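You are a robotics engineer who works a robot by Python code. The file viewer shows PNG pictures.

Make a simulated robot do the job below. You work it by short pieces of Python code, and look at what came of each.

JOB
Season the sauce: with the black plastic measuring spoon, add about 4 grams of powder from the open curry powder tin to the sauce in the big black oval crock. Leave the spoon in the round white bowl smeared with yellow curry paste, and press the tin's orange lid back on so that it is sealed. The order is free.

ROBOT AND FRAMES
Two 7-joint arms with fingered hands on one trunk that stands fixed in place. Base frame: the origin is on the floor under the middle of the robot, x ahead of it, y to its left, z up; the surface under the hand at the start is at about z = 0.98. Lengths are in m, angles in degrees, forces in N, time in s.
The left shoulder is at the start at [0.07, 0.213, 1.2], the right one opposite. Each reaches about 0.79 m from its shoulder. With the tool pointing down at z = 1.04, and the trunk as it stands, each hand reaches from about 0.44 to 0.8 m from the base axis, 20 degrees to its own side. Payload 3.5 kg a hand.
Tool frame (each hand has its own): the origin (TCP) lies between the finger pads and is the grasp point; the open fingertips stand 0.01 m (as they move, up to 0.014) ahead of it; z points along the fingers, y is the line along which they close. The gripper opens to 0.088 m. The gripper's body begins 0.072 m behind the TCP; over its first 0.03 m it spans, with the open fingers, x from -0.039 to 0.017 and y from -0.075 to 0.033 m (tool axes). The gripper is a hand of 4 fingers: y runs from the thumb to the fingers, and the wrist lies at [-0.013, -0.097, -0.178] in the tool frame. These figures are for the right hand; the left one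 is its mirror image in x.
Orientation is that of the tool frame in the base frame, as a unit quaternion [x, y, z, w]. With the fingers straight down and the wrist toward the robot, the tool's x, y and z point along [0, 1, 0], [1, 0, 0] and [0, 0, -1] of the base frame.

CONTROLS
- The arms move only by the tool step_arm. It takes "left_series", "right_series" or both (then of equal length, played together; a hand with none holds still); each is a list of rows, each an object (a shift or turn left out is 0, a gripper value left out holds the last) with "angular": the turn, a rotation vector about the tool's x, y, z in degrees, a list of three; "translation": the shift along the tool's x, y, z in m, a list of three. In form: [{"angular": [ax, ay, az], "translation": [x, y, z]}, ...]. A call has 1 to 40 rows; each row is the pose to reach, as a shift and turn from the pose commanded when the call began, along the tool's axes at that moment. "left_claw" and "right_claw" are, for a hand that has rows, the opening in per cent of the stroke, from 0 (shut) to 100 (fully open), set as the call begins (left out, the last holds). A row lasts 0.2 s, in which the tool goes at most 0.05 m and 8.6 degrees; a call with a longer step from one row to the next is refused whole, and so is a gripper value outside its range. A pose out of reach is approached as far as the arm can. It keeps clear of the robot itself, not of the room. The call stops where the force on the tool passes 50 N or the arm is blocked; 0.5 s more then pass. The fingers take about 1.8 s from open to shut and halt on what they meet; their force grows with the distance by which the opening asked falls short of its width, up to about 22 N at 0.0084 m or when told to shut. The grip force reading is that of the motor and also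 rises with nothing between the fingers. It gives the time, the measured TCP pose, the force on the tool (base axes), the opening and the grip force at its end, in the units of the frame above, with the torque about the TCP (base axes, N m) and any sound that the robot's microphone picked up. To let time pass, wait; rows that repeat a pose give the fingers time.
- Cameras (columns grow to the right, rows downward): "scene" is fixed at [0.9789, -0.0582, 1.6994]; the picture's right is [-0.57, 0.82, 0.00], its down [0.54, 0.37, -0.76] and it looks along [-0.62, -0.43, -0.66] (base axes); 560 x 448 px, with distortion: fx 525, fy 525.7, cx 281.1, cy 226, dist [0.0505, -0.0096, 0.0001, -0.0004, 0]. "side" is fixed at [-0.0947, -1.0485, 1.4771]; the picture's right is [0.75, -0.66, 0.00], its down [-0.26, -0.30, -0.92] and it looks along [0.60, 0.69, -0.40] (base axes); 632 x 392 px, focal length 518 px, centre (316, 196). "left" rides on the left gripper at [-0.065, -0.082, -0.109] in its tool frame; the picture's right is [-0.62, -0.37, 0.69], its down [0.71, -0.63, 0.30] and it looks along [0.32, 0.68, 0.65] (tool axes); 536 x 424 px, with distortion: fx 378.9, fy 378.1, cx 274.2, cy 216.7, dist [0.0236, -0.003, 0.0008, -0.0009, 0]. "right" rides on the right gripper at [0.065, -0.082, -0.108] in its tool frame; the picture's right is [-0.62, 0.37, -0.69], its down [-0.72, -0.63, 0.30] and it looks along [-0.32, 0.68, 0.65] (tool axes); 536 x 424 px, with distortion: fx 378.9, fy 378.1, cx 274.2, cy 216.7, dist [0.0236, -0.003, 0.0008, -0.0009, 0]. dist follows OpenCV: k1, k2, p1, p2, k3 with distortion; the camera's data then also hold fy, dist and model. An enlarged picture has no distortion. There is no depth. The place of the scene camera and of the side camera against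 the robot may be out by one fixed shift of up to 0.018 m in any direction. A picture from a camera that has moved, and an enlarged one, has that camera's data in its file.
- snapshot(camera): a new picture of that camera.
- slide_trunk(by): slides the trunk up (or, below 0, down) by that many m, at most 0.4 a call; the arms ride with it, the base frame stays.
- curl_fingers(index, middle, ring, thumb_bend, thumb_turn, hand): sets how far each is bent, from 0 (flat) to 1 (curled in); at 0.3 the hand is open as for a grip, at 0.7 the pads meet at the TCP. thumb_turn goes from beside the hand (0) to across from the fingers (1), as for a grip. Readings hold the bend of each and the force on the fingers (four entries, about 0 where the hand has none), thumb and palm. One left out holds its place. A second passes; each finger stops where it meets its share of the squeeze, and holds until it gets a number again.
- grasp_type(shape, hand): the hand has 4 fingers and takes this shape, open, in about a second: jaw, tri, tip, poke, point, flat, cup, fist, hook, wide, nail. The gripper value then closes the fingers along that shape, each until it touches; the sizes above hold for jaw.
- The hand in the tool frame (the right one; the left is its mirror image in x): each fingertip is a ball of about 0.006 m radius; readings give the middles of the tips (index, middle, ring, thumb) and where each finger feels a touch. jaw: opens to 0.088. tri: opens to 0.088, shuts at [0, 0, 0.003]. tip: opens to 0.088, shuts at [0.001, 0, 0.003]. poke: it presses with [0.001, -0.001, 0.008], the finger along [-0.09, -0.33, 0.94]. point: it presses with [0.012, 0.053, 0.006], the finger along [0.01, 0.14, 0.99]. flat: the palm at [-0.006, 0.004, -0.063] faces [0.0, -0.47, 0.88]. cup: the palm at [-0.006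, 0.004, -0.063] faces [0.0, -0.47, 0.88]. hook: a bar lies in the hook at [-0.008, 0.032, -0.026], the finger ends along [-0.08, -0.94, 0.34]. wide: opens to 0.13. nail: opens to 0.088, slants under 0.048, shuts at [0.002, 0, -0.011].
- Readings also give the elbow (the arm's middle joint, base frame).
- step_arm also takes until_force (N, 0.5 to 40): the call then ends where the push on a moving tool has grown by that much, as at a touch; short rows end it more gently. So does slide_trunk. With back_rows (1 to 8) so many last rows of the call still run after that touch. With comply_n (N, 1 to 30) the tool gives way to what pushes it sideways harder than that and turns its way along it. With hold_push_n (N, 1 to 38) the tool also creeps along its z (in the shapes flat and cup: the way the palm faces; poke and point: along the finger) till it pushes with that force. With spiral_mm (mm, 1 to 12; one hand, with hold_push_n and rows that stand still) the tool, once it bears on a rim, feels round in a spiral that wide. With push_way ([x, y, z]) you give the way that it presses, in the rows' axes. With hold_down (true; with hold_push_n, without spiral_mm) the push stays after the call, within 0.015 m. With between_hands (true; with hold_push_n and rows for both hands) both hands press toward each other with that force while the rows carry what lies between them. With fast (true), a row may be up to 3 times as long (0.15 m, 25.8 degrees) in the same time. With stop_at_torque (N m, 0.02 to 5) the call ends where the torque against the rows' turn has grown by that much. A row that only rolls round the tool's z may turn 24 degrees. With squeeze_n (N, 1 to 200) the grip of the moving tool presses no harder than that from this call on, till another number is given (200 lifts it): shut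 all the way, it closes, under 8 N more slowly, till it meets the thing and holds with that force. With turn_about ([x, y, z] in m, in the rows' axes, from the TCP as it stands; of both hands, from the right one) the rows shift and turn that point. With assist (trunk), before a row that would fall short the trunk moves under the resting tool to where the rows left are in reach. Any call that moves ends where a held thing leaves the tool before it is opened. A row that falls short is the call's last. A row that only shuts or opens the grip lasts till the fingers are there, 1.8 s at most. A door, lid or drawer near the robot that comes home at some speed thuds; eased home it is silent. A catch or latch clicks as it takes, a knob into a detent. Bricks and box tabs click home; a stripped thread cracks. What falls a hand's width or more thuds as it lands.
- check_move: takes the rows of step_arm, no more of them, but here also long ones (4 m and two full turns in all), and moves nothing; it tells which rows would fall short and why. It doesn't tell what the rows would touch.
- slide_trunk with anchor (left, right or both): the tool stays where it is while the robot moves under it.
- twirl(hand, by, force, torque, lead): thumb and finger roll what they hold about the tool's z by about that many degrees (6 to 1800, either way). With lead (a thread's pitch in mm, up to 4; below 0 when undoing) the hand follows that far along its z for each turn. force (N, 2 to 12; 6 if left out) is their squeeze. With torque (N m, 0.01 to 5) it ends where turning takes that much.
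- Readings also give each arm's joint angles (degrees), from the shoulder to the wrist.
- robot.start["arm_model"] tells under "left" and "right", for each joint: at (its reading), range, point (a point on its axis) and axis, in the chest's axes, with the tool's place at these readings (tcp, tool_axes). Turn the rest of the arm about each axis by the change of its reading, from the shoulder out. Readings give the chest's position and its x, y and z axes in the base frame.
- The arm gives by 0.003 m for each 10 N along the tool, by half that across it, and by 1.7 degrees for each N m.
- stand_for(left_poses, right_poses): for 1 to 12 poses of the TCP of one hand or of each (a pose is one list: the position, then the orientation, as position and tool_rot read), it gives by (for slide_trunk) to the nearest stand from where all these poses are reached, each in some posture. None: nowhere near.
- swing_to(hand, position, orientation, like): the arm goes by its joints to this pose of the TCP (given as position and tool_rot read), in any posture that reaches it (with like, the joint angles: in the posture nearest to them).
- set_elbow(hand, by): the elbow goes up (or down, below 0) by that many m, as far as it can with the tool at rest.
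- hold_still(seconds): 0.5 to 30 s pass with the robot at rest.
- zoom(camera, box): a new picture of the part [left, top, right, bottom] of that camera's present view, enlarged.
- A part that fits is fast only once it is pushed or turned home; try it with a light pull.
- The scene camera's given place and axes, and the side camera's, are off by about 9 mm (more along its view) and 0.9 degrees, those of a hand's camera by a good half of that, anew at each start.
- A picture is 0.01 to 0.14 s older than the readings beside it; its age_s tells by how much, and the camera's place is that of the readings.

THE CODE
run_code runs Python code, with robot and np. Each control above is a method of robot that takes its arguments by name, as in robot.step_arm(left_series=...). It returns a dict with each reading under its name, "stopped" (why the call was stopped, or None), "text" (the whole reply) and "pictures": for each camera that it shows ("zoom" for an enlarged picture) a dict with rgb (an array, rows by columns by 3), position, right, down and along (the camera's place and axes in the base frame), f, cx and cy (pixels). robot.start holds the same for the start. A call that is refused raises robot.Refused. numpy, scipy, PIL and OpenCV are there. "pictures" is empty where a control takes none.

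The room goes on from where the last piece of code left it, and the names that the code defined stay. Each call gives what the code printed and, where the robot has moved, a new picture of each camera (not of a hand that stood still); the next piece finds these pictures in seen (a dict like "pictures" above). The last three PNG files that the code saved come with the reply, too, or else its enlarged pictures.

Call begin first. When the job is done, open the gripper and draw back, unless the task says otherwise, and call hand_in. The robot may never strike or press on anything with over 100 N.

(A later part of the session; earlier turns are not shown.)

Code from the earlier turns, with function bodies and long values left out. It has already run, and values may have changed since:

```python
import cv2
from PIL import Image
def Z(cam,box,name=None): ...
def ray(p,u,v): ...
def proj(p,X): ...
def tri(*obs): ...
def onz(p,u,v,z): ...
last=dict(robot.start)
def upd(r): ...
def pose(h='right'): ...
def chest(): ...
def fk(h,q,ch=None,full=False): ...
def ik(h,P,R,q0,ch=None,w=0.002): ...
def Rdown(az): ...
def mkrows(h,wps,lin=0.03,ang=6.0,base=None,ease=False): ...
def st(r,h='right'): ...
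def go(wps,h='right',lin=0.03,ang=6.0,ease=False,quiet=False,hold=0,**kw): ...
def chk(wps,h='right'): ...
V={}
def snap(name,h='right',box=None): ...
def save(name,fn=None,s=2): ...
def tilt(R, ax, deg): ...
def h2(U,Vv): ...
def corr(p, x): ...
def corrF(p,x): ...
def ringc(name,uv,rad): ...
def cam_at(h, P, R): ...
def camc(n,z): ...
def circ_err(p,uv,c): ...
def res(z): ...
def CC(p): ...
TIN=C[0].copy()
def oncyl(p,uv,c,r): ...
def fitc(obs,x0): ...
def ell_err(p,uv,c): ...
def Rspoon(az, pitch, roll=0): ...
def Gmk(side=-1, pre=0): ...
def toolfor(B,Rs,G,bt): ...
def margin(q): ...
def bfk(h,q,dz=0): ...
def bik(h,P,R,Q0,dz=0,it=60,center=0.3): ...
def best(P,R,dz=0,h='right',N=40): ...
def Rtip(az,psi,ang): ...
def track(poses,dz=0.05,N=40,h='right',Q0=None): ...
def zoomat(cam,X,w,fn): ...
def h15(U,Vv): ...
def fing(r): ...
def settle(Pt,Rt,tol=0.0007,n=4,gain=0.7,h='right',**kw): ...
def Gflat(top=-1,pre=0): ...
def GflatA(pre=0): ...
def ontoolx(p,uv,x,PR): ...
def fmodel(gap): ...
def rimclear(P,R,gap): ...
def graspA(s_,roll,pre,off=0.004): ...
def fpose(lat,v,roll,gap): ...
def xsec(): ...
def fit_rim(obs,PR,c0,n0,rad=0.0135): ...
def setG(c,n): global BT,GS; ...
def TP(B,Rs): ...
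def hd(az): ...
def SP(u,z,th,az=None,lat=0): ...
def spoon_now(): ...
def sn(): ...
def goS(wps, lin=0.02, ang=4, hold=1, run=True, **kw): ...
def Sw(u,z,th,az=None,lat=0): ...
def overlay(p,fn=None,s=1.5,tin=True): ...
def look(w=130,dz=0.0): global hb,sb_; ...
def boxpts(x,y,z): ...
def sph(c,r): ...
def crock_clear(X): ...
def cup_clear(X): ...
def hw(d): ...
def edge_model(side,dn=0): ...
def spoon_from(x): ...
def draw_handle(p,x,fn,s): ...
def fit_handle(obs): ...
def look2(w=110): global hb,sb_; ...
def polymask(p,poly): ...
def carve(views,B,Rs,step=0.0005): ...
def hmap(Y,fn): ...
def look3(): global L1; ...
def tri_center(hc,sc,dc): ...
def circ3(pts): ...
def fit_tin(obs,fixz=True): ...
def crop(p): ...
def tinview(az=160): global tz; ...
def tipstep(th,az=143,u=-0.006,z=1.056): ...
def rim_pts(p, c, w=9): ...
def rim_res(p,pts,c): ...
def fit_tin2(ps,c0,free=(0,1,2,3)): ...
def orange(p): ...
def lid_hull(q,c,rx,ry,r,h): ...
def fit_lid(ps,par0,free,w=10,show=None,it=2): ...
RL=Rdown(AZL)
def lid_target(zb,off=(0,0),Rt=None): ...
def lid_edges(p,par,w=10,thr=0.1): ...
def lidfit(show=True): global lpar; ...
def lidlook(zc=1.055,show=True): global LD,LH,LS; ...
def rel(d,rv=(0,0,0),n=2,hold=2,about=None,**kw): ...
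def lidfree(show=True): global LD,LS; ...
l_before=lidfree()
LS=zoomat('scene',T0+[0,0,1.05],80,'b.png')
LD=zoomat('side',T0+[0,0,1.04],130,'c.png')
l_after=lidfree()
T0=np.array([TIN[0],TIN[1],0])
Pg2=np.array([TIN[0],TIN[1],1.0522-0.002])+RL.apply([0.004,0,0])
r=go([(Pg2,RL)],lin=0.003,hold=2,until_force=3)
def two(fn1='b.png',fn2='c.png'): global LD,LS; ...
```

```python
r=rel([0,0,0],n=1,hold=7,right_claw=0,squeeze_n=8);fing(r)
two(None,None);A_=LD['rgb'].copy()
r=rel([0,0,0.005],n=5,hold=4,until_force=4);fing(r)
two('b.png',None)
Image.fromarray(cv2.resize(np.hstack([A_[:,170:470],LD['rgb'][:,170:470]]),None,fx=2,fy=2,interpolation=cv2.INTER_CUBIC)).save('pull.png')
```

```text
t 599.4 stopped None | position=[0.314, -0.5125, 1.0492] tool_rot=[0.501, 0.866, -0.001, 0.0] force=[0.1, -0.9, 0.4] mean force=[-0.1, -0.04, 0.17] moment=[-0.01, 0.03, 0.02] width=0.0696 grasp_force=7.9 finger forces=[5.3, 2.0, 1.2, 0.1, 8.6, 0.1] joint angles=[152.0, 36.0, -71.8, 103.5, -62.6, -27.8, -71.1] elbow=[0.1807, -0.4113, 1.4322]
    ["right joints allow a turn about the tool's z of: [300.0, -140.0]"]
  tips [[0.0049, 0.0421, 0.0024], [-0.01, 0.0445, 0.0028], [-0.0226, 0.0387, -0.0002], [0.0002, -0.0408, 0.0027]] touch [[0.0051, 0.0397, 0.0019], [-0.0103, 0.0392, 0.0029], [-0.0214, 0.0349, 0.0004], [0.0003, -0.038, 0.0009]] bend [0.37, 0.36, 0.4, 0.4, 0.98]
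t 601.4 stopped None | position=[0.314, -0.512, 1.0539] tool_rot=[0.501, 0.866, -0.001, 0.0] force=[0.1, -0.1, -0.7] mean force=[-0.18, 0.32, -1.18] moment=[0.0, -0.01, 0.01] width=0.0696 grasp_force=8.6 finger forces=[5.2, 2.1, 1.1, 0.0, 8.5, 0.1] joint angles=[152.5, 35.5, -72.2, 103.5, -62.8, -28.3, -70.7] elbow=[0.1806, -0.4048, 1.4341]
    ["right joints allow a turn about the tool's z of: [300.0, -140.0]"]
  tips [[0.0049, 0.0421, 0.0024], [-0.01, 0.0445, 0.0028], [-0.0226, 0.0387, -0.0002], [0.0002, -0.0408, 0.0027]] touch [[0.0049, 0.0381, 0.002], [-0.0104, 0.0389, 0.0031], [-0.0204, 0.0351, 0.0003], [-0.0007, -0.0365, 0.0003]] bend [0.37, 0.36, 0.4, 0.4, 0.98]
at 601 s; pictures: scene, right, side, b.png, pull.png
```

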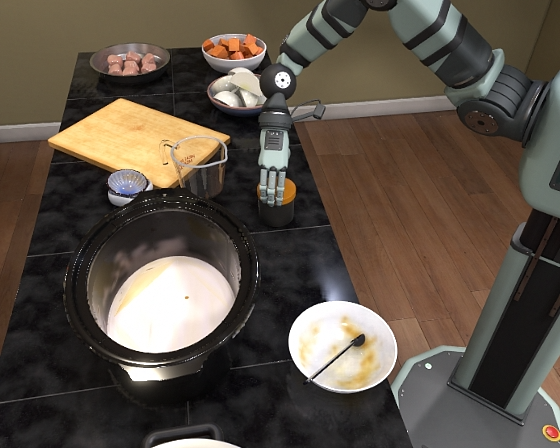

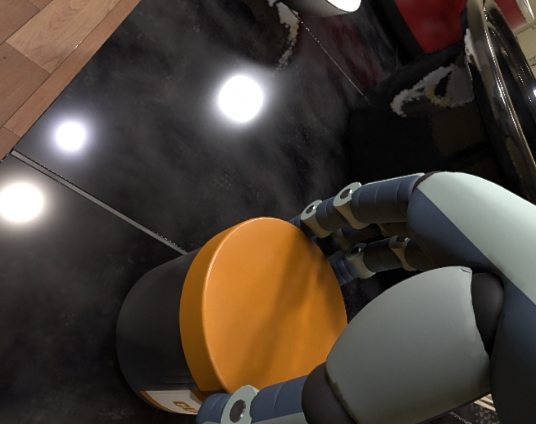

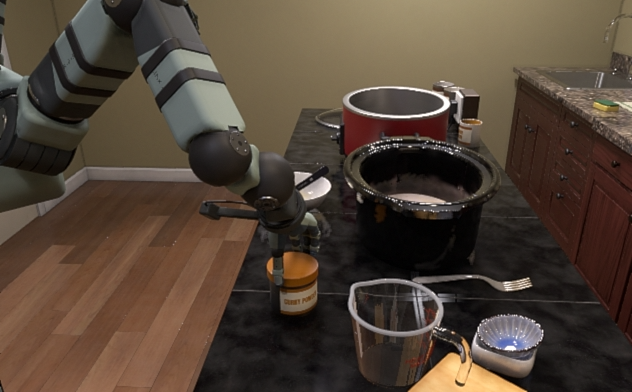

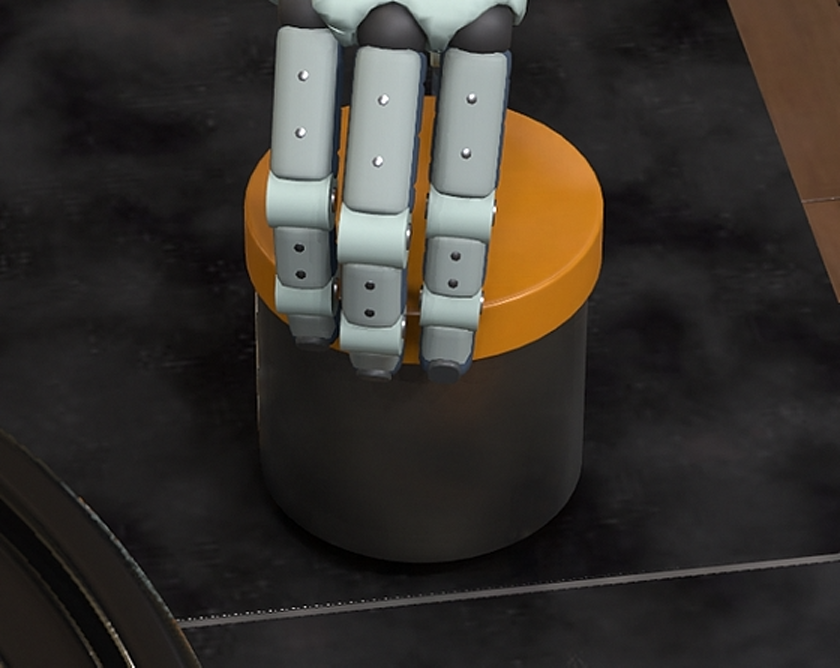

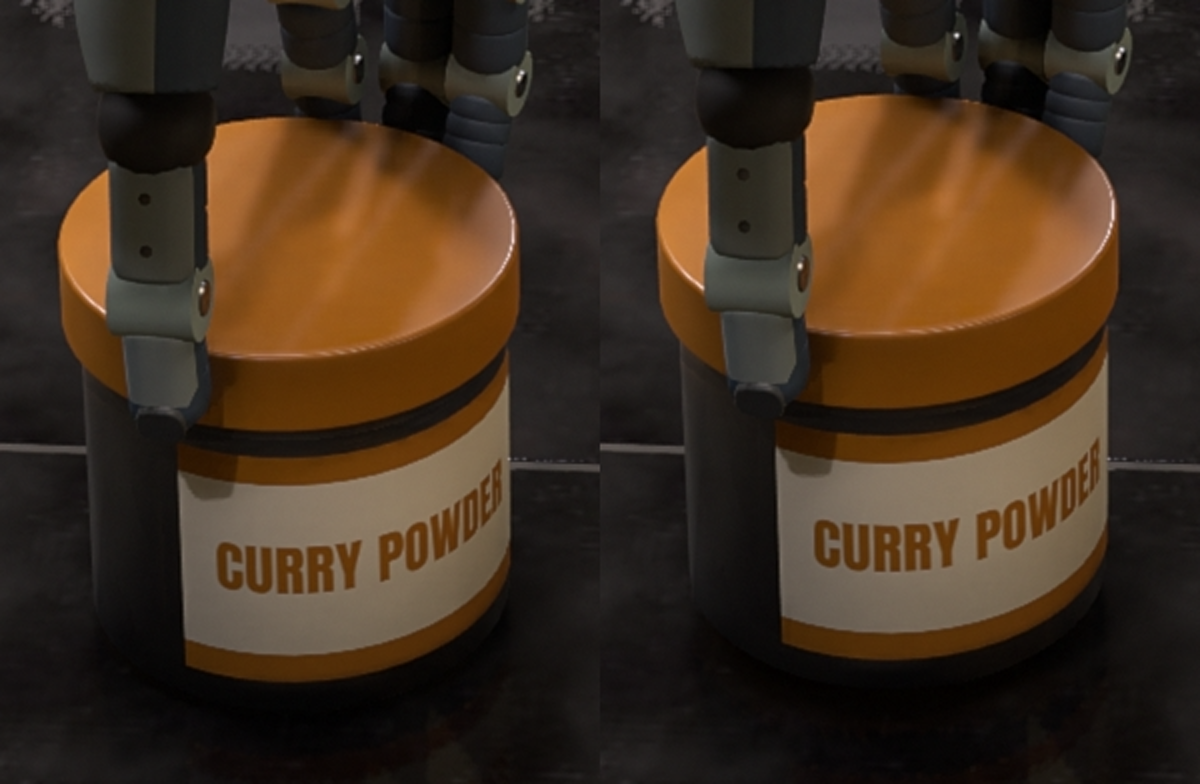

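```python
r=rel([-0.007,0,0],n=3,hold=1)
r=rel([0,0,-0.0065],n=10,hold=1,until_force=2.5);fing(r)
r=rel([0,0,0],n=1,hold=5,right_claw=100);fing(r)
r=rel([0,0,0.03],n=6,hold=0)
r=rel([0,0,0.08],n=5,hold=2)
TIN[:2]=[0.3085,-0.5158];T0=np.array([TIN[0],TIN[1],0])
l_end=lidfree()
```

```text
t 602.3 stopped None | position=[0.3056, -0.5121, 1.0538] tool_rot=[0.501, 0.866, -0.001, 0.0] force=[0.2, -0.2, -1.3] moment=[0.0, -0.04, -0.05] width=0.0696 grasp_force=8.0 finger forces=[5.3, 2.0, 1.1, 0.1, 8.5, 0.1] joint angles=[153.0, 35.4, -73.6, 104.4, -63.3, -28.5, -71.7] elbow=[0.1785, -0.4036, 1.4388]
    ["right joints allow a turn about the tool's z of: [300.0, -140.0]"]
t 605.0 stopped stopped in row 11 (right hand): the force on the tool changed by as much as was asked; the commanded pose now lies on the row's line, as far along as the tool got | position=[0.3069, -0.5129, 1.0488] tool_rot=[0.501, 0.866, -0.001, 0.0] force=[-0.2, 0.1, -0.4] moment=[-0.03, 0.01, -0.02] width=0.0696 grasp_force=7.8 finger forces=[5.1, 2.4, 1.2, 0.0, 9.0, 0.1] joint angles=[152.4, 36.2, -72.9, 103.9, -63.0, -28.1, -71.9] elbow=[0.1771, -0.4069, 1.4299]
    ["right joints allow a turn about the tool's z of: [300.0, -140.0]", "stopped in row 11 (right hand): the force on the tool changed by as much as was asked; the commanded pose now lies on the row's line, as far along as the tool got"]
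  tips [[0.0053, 0.0418, 0.0027], [-0.0089, 0.0432, 0.0032], [-0.0226, 0.0387, -0.0002], [0.0002, -0.0408, 0.0027]] touch [[0.0041, 0.0389, 0.0011], [-0.0086, 0.0388, 0.0032], [-0.021, 0.0348, -0.0006], [-0.0001, -0.0365, 0.0004]] bend [0.37, 0.36, 0.4, 0.4, 0.98]
t 611.2 stopped None | position=[0.3071, -0.513, 1.0486] tool_rot=[0.501, 0.866, -0.001, 0.0] force=[0.0, -0.4, -0.4] mean force=[-0.18, -0.02, 0.04] moment=[-0.01, 0.02, -0.02] width=0.0791 grasp_force=0.1 finger forces=[0.0, 0.1, 0.0, 0.0, 0.0, 0.0] joint angles=[152.4, 36.2, -72.9, 103.9, -63.0, -28.0, -71.9] elbow=[0.1803, -0.4094, 1.4315]
    ["right joints allow a turn about the tool's z of: [300.0, -140.0]"]
  tips [[0.0053, 0.05, 0.0022], [-0.009, 0.0503, 0.0036], [-0.0238, 0.0513, 0.0004], [-0.0003, -0.0499, 0.0009]] touch None bend [0.31, 0.3, 0.3, 0.36, 0.97]
t 613.0 stopped None | position=[0.3055, -0.5133, 1.0776] tool_rot=[0.5, 0.866, -0.001, 0.0] force=[0.2, 0.1, 0.2] moment=[0.01, 0.02, 0.0] width=0.0791 grasp_force=0.0 finger forces=[0.1, 0.0, 0.1, 0.0, 0.0, 0.1] joint angles=[155.6, 33.1, -75.2, 103.6, -64.5, -31.4, -68.7] elbow=[0.171, -0.3982, 1.4475]
    ["right joints allow a turn about the tool's z of: [300.0, -140.0]"]
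t 614.9 stopped None | position=[0.3075, -0.5128, 1.1598] tool_rot=[0.5, 0.866, -0.001, 0.0] force=[0.9, 0.2, 0.0] mean force=[-0.36, 0.29, 0.35] moment=[0.0, 0.01, 0.0] width=0.0791 grasp_force=0.0 finger forces=[0.0, 0.0, 0.0, 0.0, 0.0, 0.0] joint angles=[164.6, 26.6, -77.8, 99.5, -68.2, -41.4, -57.6] elbow=[0.1431, -0.3687, 1.4793]
    ["right joints allow a turn about the tool's z of: [310.0, -40.0]"]
lid [ 0.3091 -0.5172  1.0524] tilt [0. 0.] r,h [0.0384 0.0134] [200, 198] med res mm 0.176
lid [ 0.309  -0.5173  1.0522] tilt [-0.3  0.2] r,h [0.0384 0.0134] [200, 198] med res mm 0.119
at 616 s; pictures: scene, right, side, b.png, c.png
```

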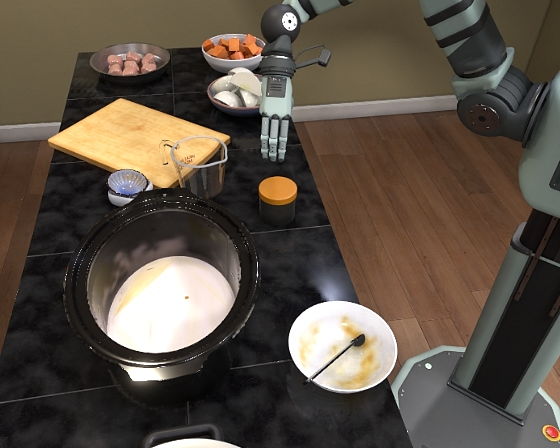

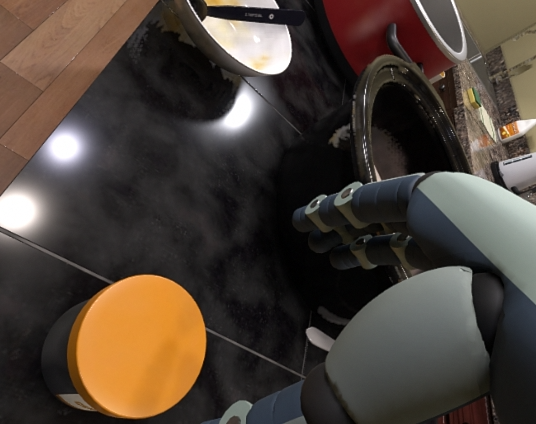

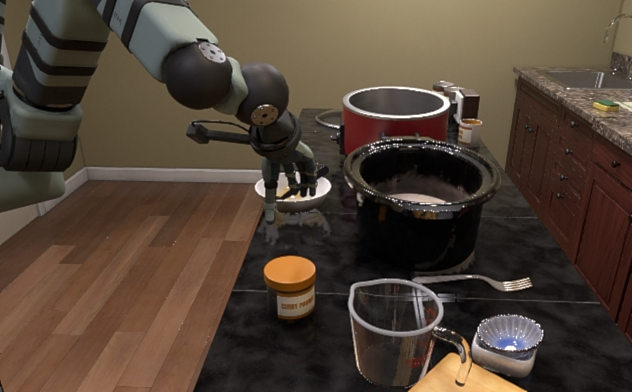

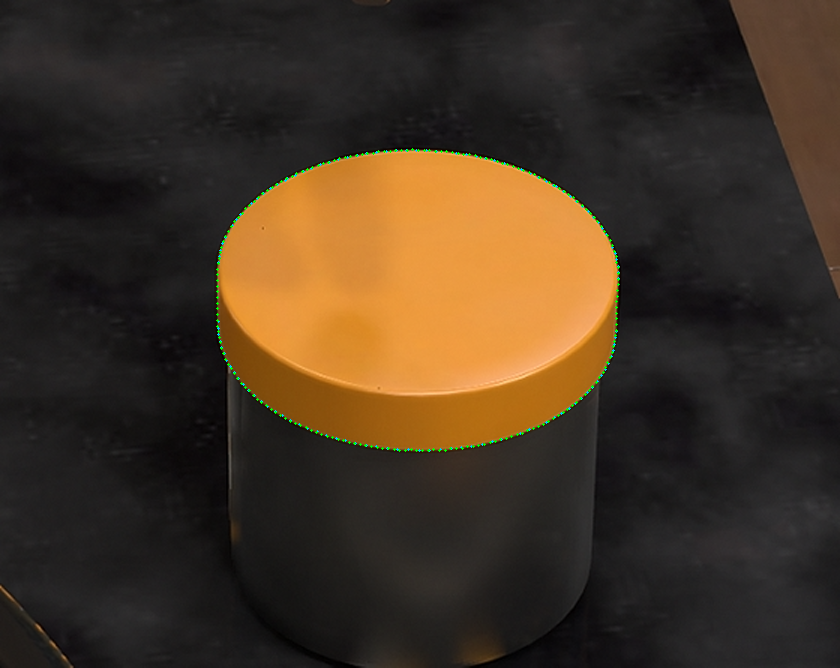

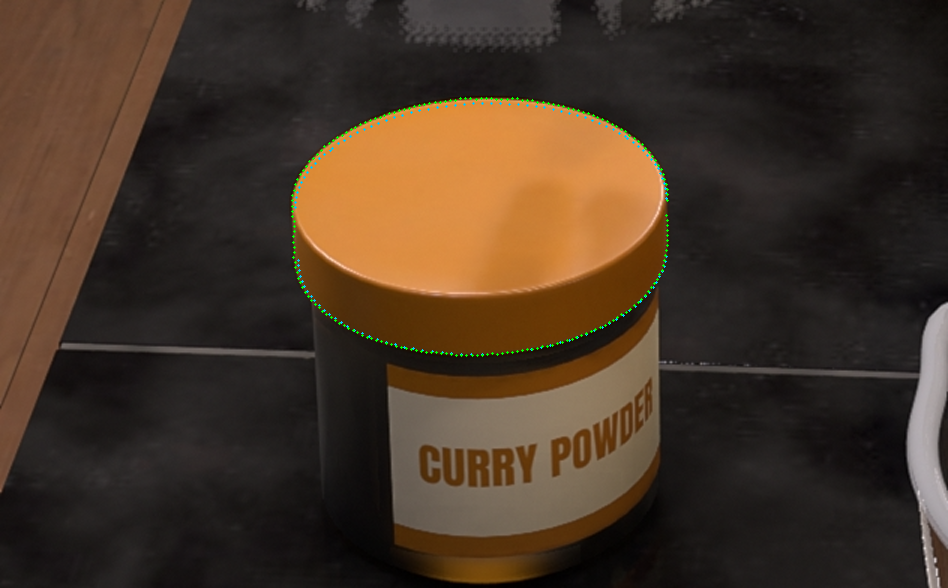

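```python
wp=[(np.array([0.36,-0.44,1.22]),Rdown(20)),(np.array([0.44,-0.27,1.28]),Rdown(5))]
c_=chk(wp)
if 'every row' in c_['text']: r=go(wp,lin=0.02,ang=4,hold=2)
r=upd(robot.hold_still(seconds=8));print([l for l in r['text'].split('\n') if 'heard' in l])
S=robot.snapshot(camera='scene')['pictures']['scene'];D=robot.snapshot(camera='side')['pictures']['side']
s0=robot.start['pictures']['scene']['rgb'] if 'scene' in robot.start['pictures'] else V['s0']['rgb']
d0=robot.start['pictures']['side']['rgb'] if 'side' in robot.start['pictures'] else V['d0']['rgb']
Image.fromarray(cv2.resize(np.hstack([s0[30:,20:420],S['rgb'][30:,20:420]]),None,fx=1.7,fy=1.7,interpolation=cv2.INTER_CUBIC)).save('cmp_scene.png')
Image.fromarray(cv2.resize(np.hstack([d0[70:,200:580],D['rgb'][70:,200:580]]),None,fx=1.8,fy=1.8,interpolation=cv2.INTER_CUBIC)).save('cmp_side.png')
z_=zoomat('scene',[0.47,-0.40,1.0],290,'final.png')
```

```text
right hand would fall short: row 7 (row 7: the arm would meet the robot's body; short by 0.031 m and 2.0 degrees; another posture of the arm reaches the last pose; with assist the robot looks for a place from which the rows are in reach)
right fingertips at the last pose, as now bent (base frame): [[0.488, -0.261, 1.278], [0.489, -0.275, 1.277], [0.492, -0.289, 1.279], [0.389, -0.275, 1.279]]
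[]
at 628 s; pictures: scene, side, cmp_scene.png, cmp_side.png, final.png
```

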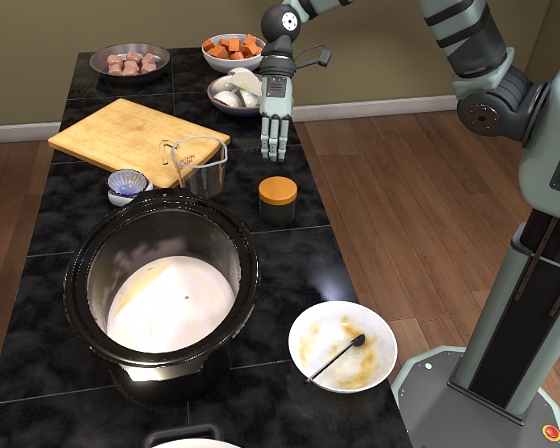

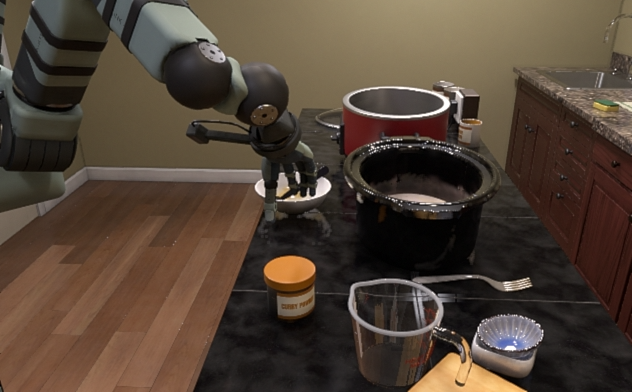

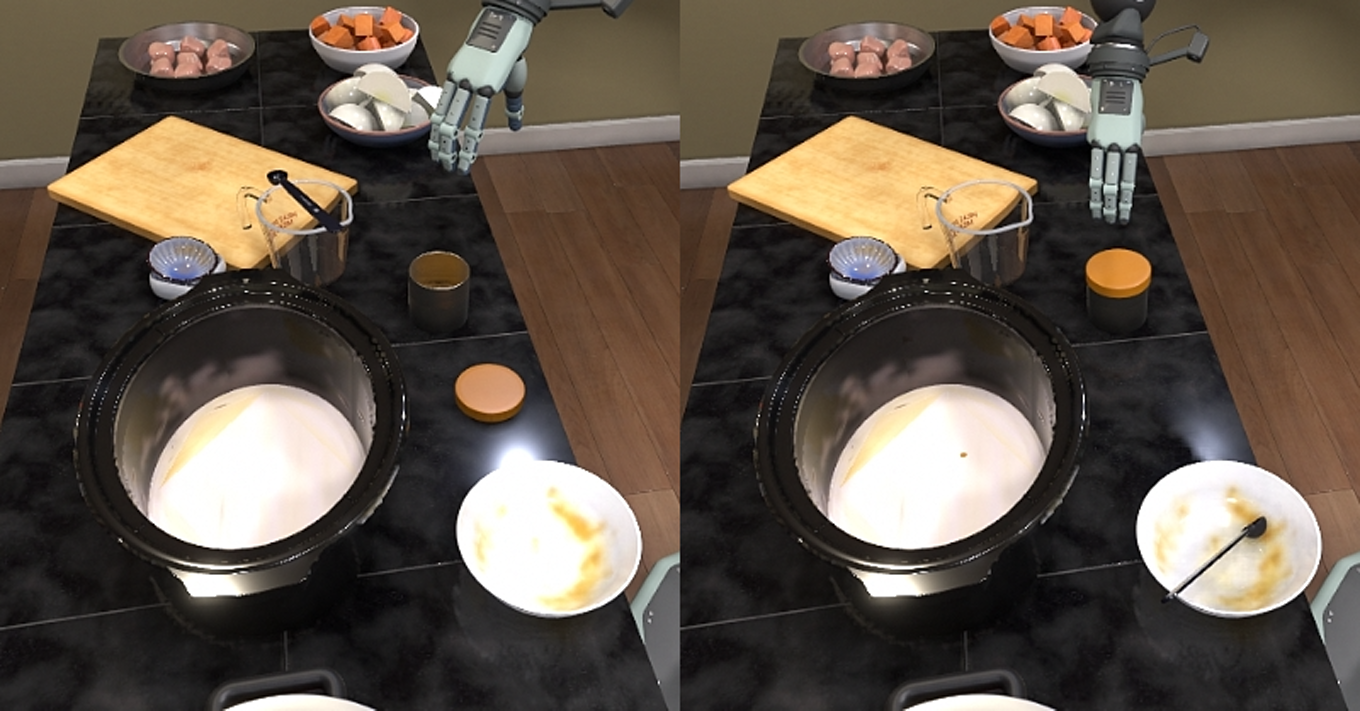

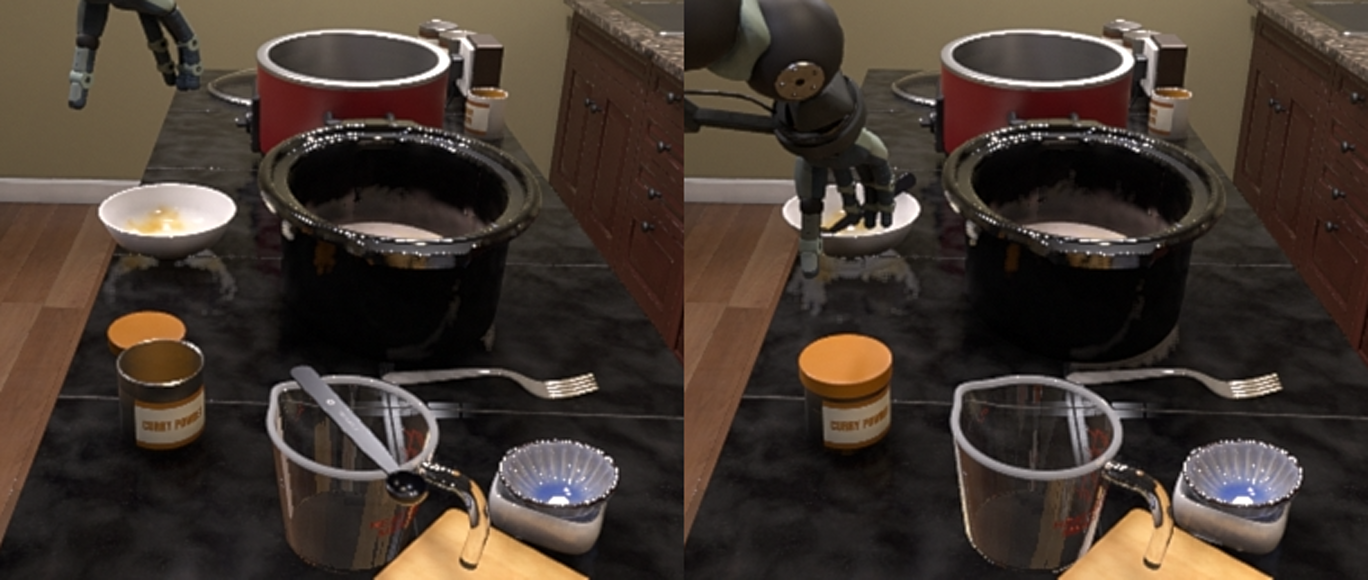

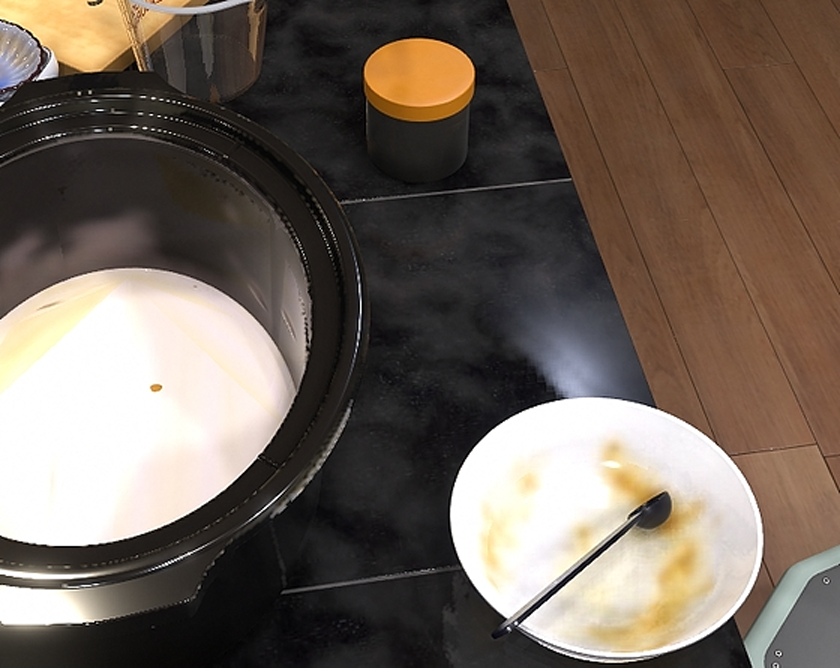

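```python
for wp in([(np.array([0.33,-0.47,1.22]),Rdown(25)),(np.array([0.36,-0.43,1.27]),Rdown(20))],[(np.array([0.31,-0.50,1.25]),Rdown(25))]):
    c_=chk(wp)
    if 'every row' in c_['text']:
        r=go(wp,lin=0.015,ang=3,hold=2);break
```

```text
every row is in reach
right fingertips at the last pose, as now bent (base frame): [[0.403, -0.408, 1.267], [0.408, -0.421, 1.266], [0.414, -0.434, 1.268], [0.311, -0.447, 1.268]]
t 633.2 stopped None | position=[0.3576, -0.4305, 1.2686] tool_rot=[0.573, 0.819, -0.002, 0.0] force=[0.7, 0.2, 0.1] mean force=[0.48, 0.07, -0.07] moment=[0.0, 0.02, 0.02] width=0.0791 grasp_force=0.0 finger forces=[0.1, 0.0, 0.0, 0.0, 0.0, 0.0] joint angles=[168.6, 5.1, -70.9, 103.4, -70.4, -40.2, -29.8] elbow=[0.1362, -0.2643, 1.5233]
    ["right joints allow a turn about the tool's z of: [50.0, -30.0]"]
at 633 s; pictures: scene, right, side
```

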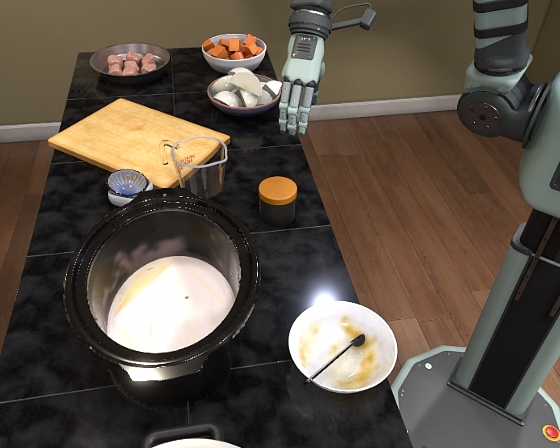

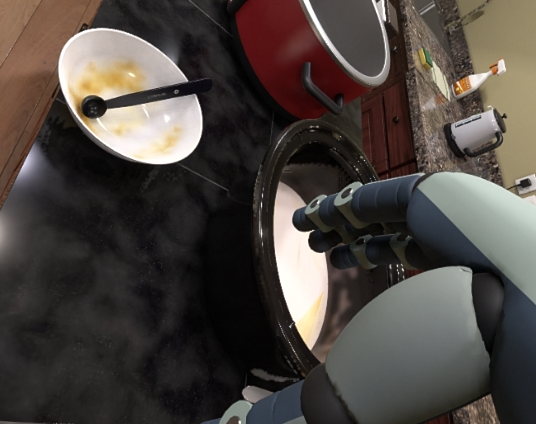

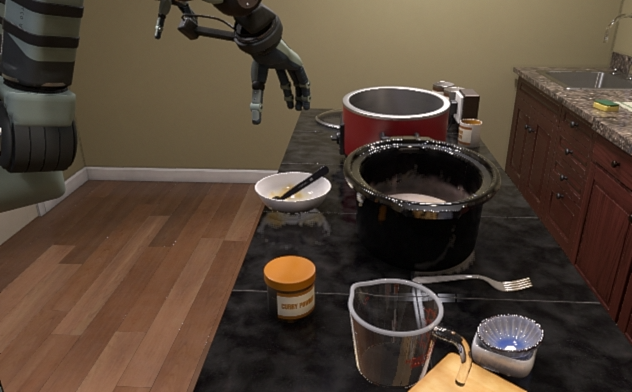

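Request:
hand_in()

```text
Handed in.
```

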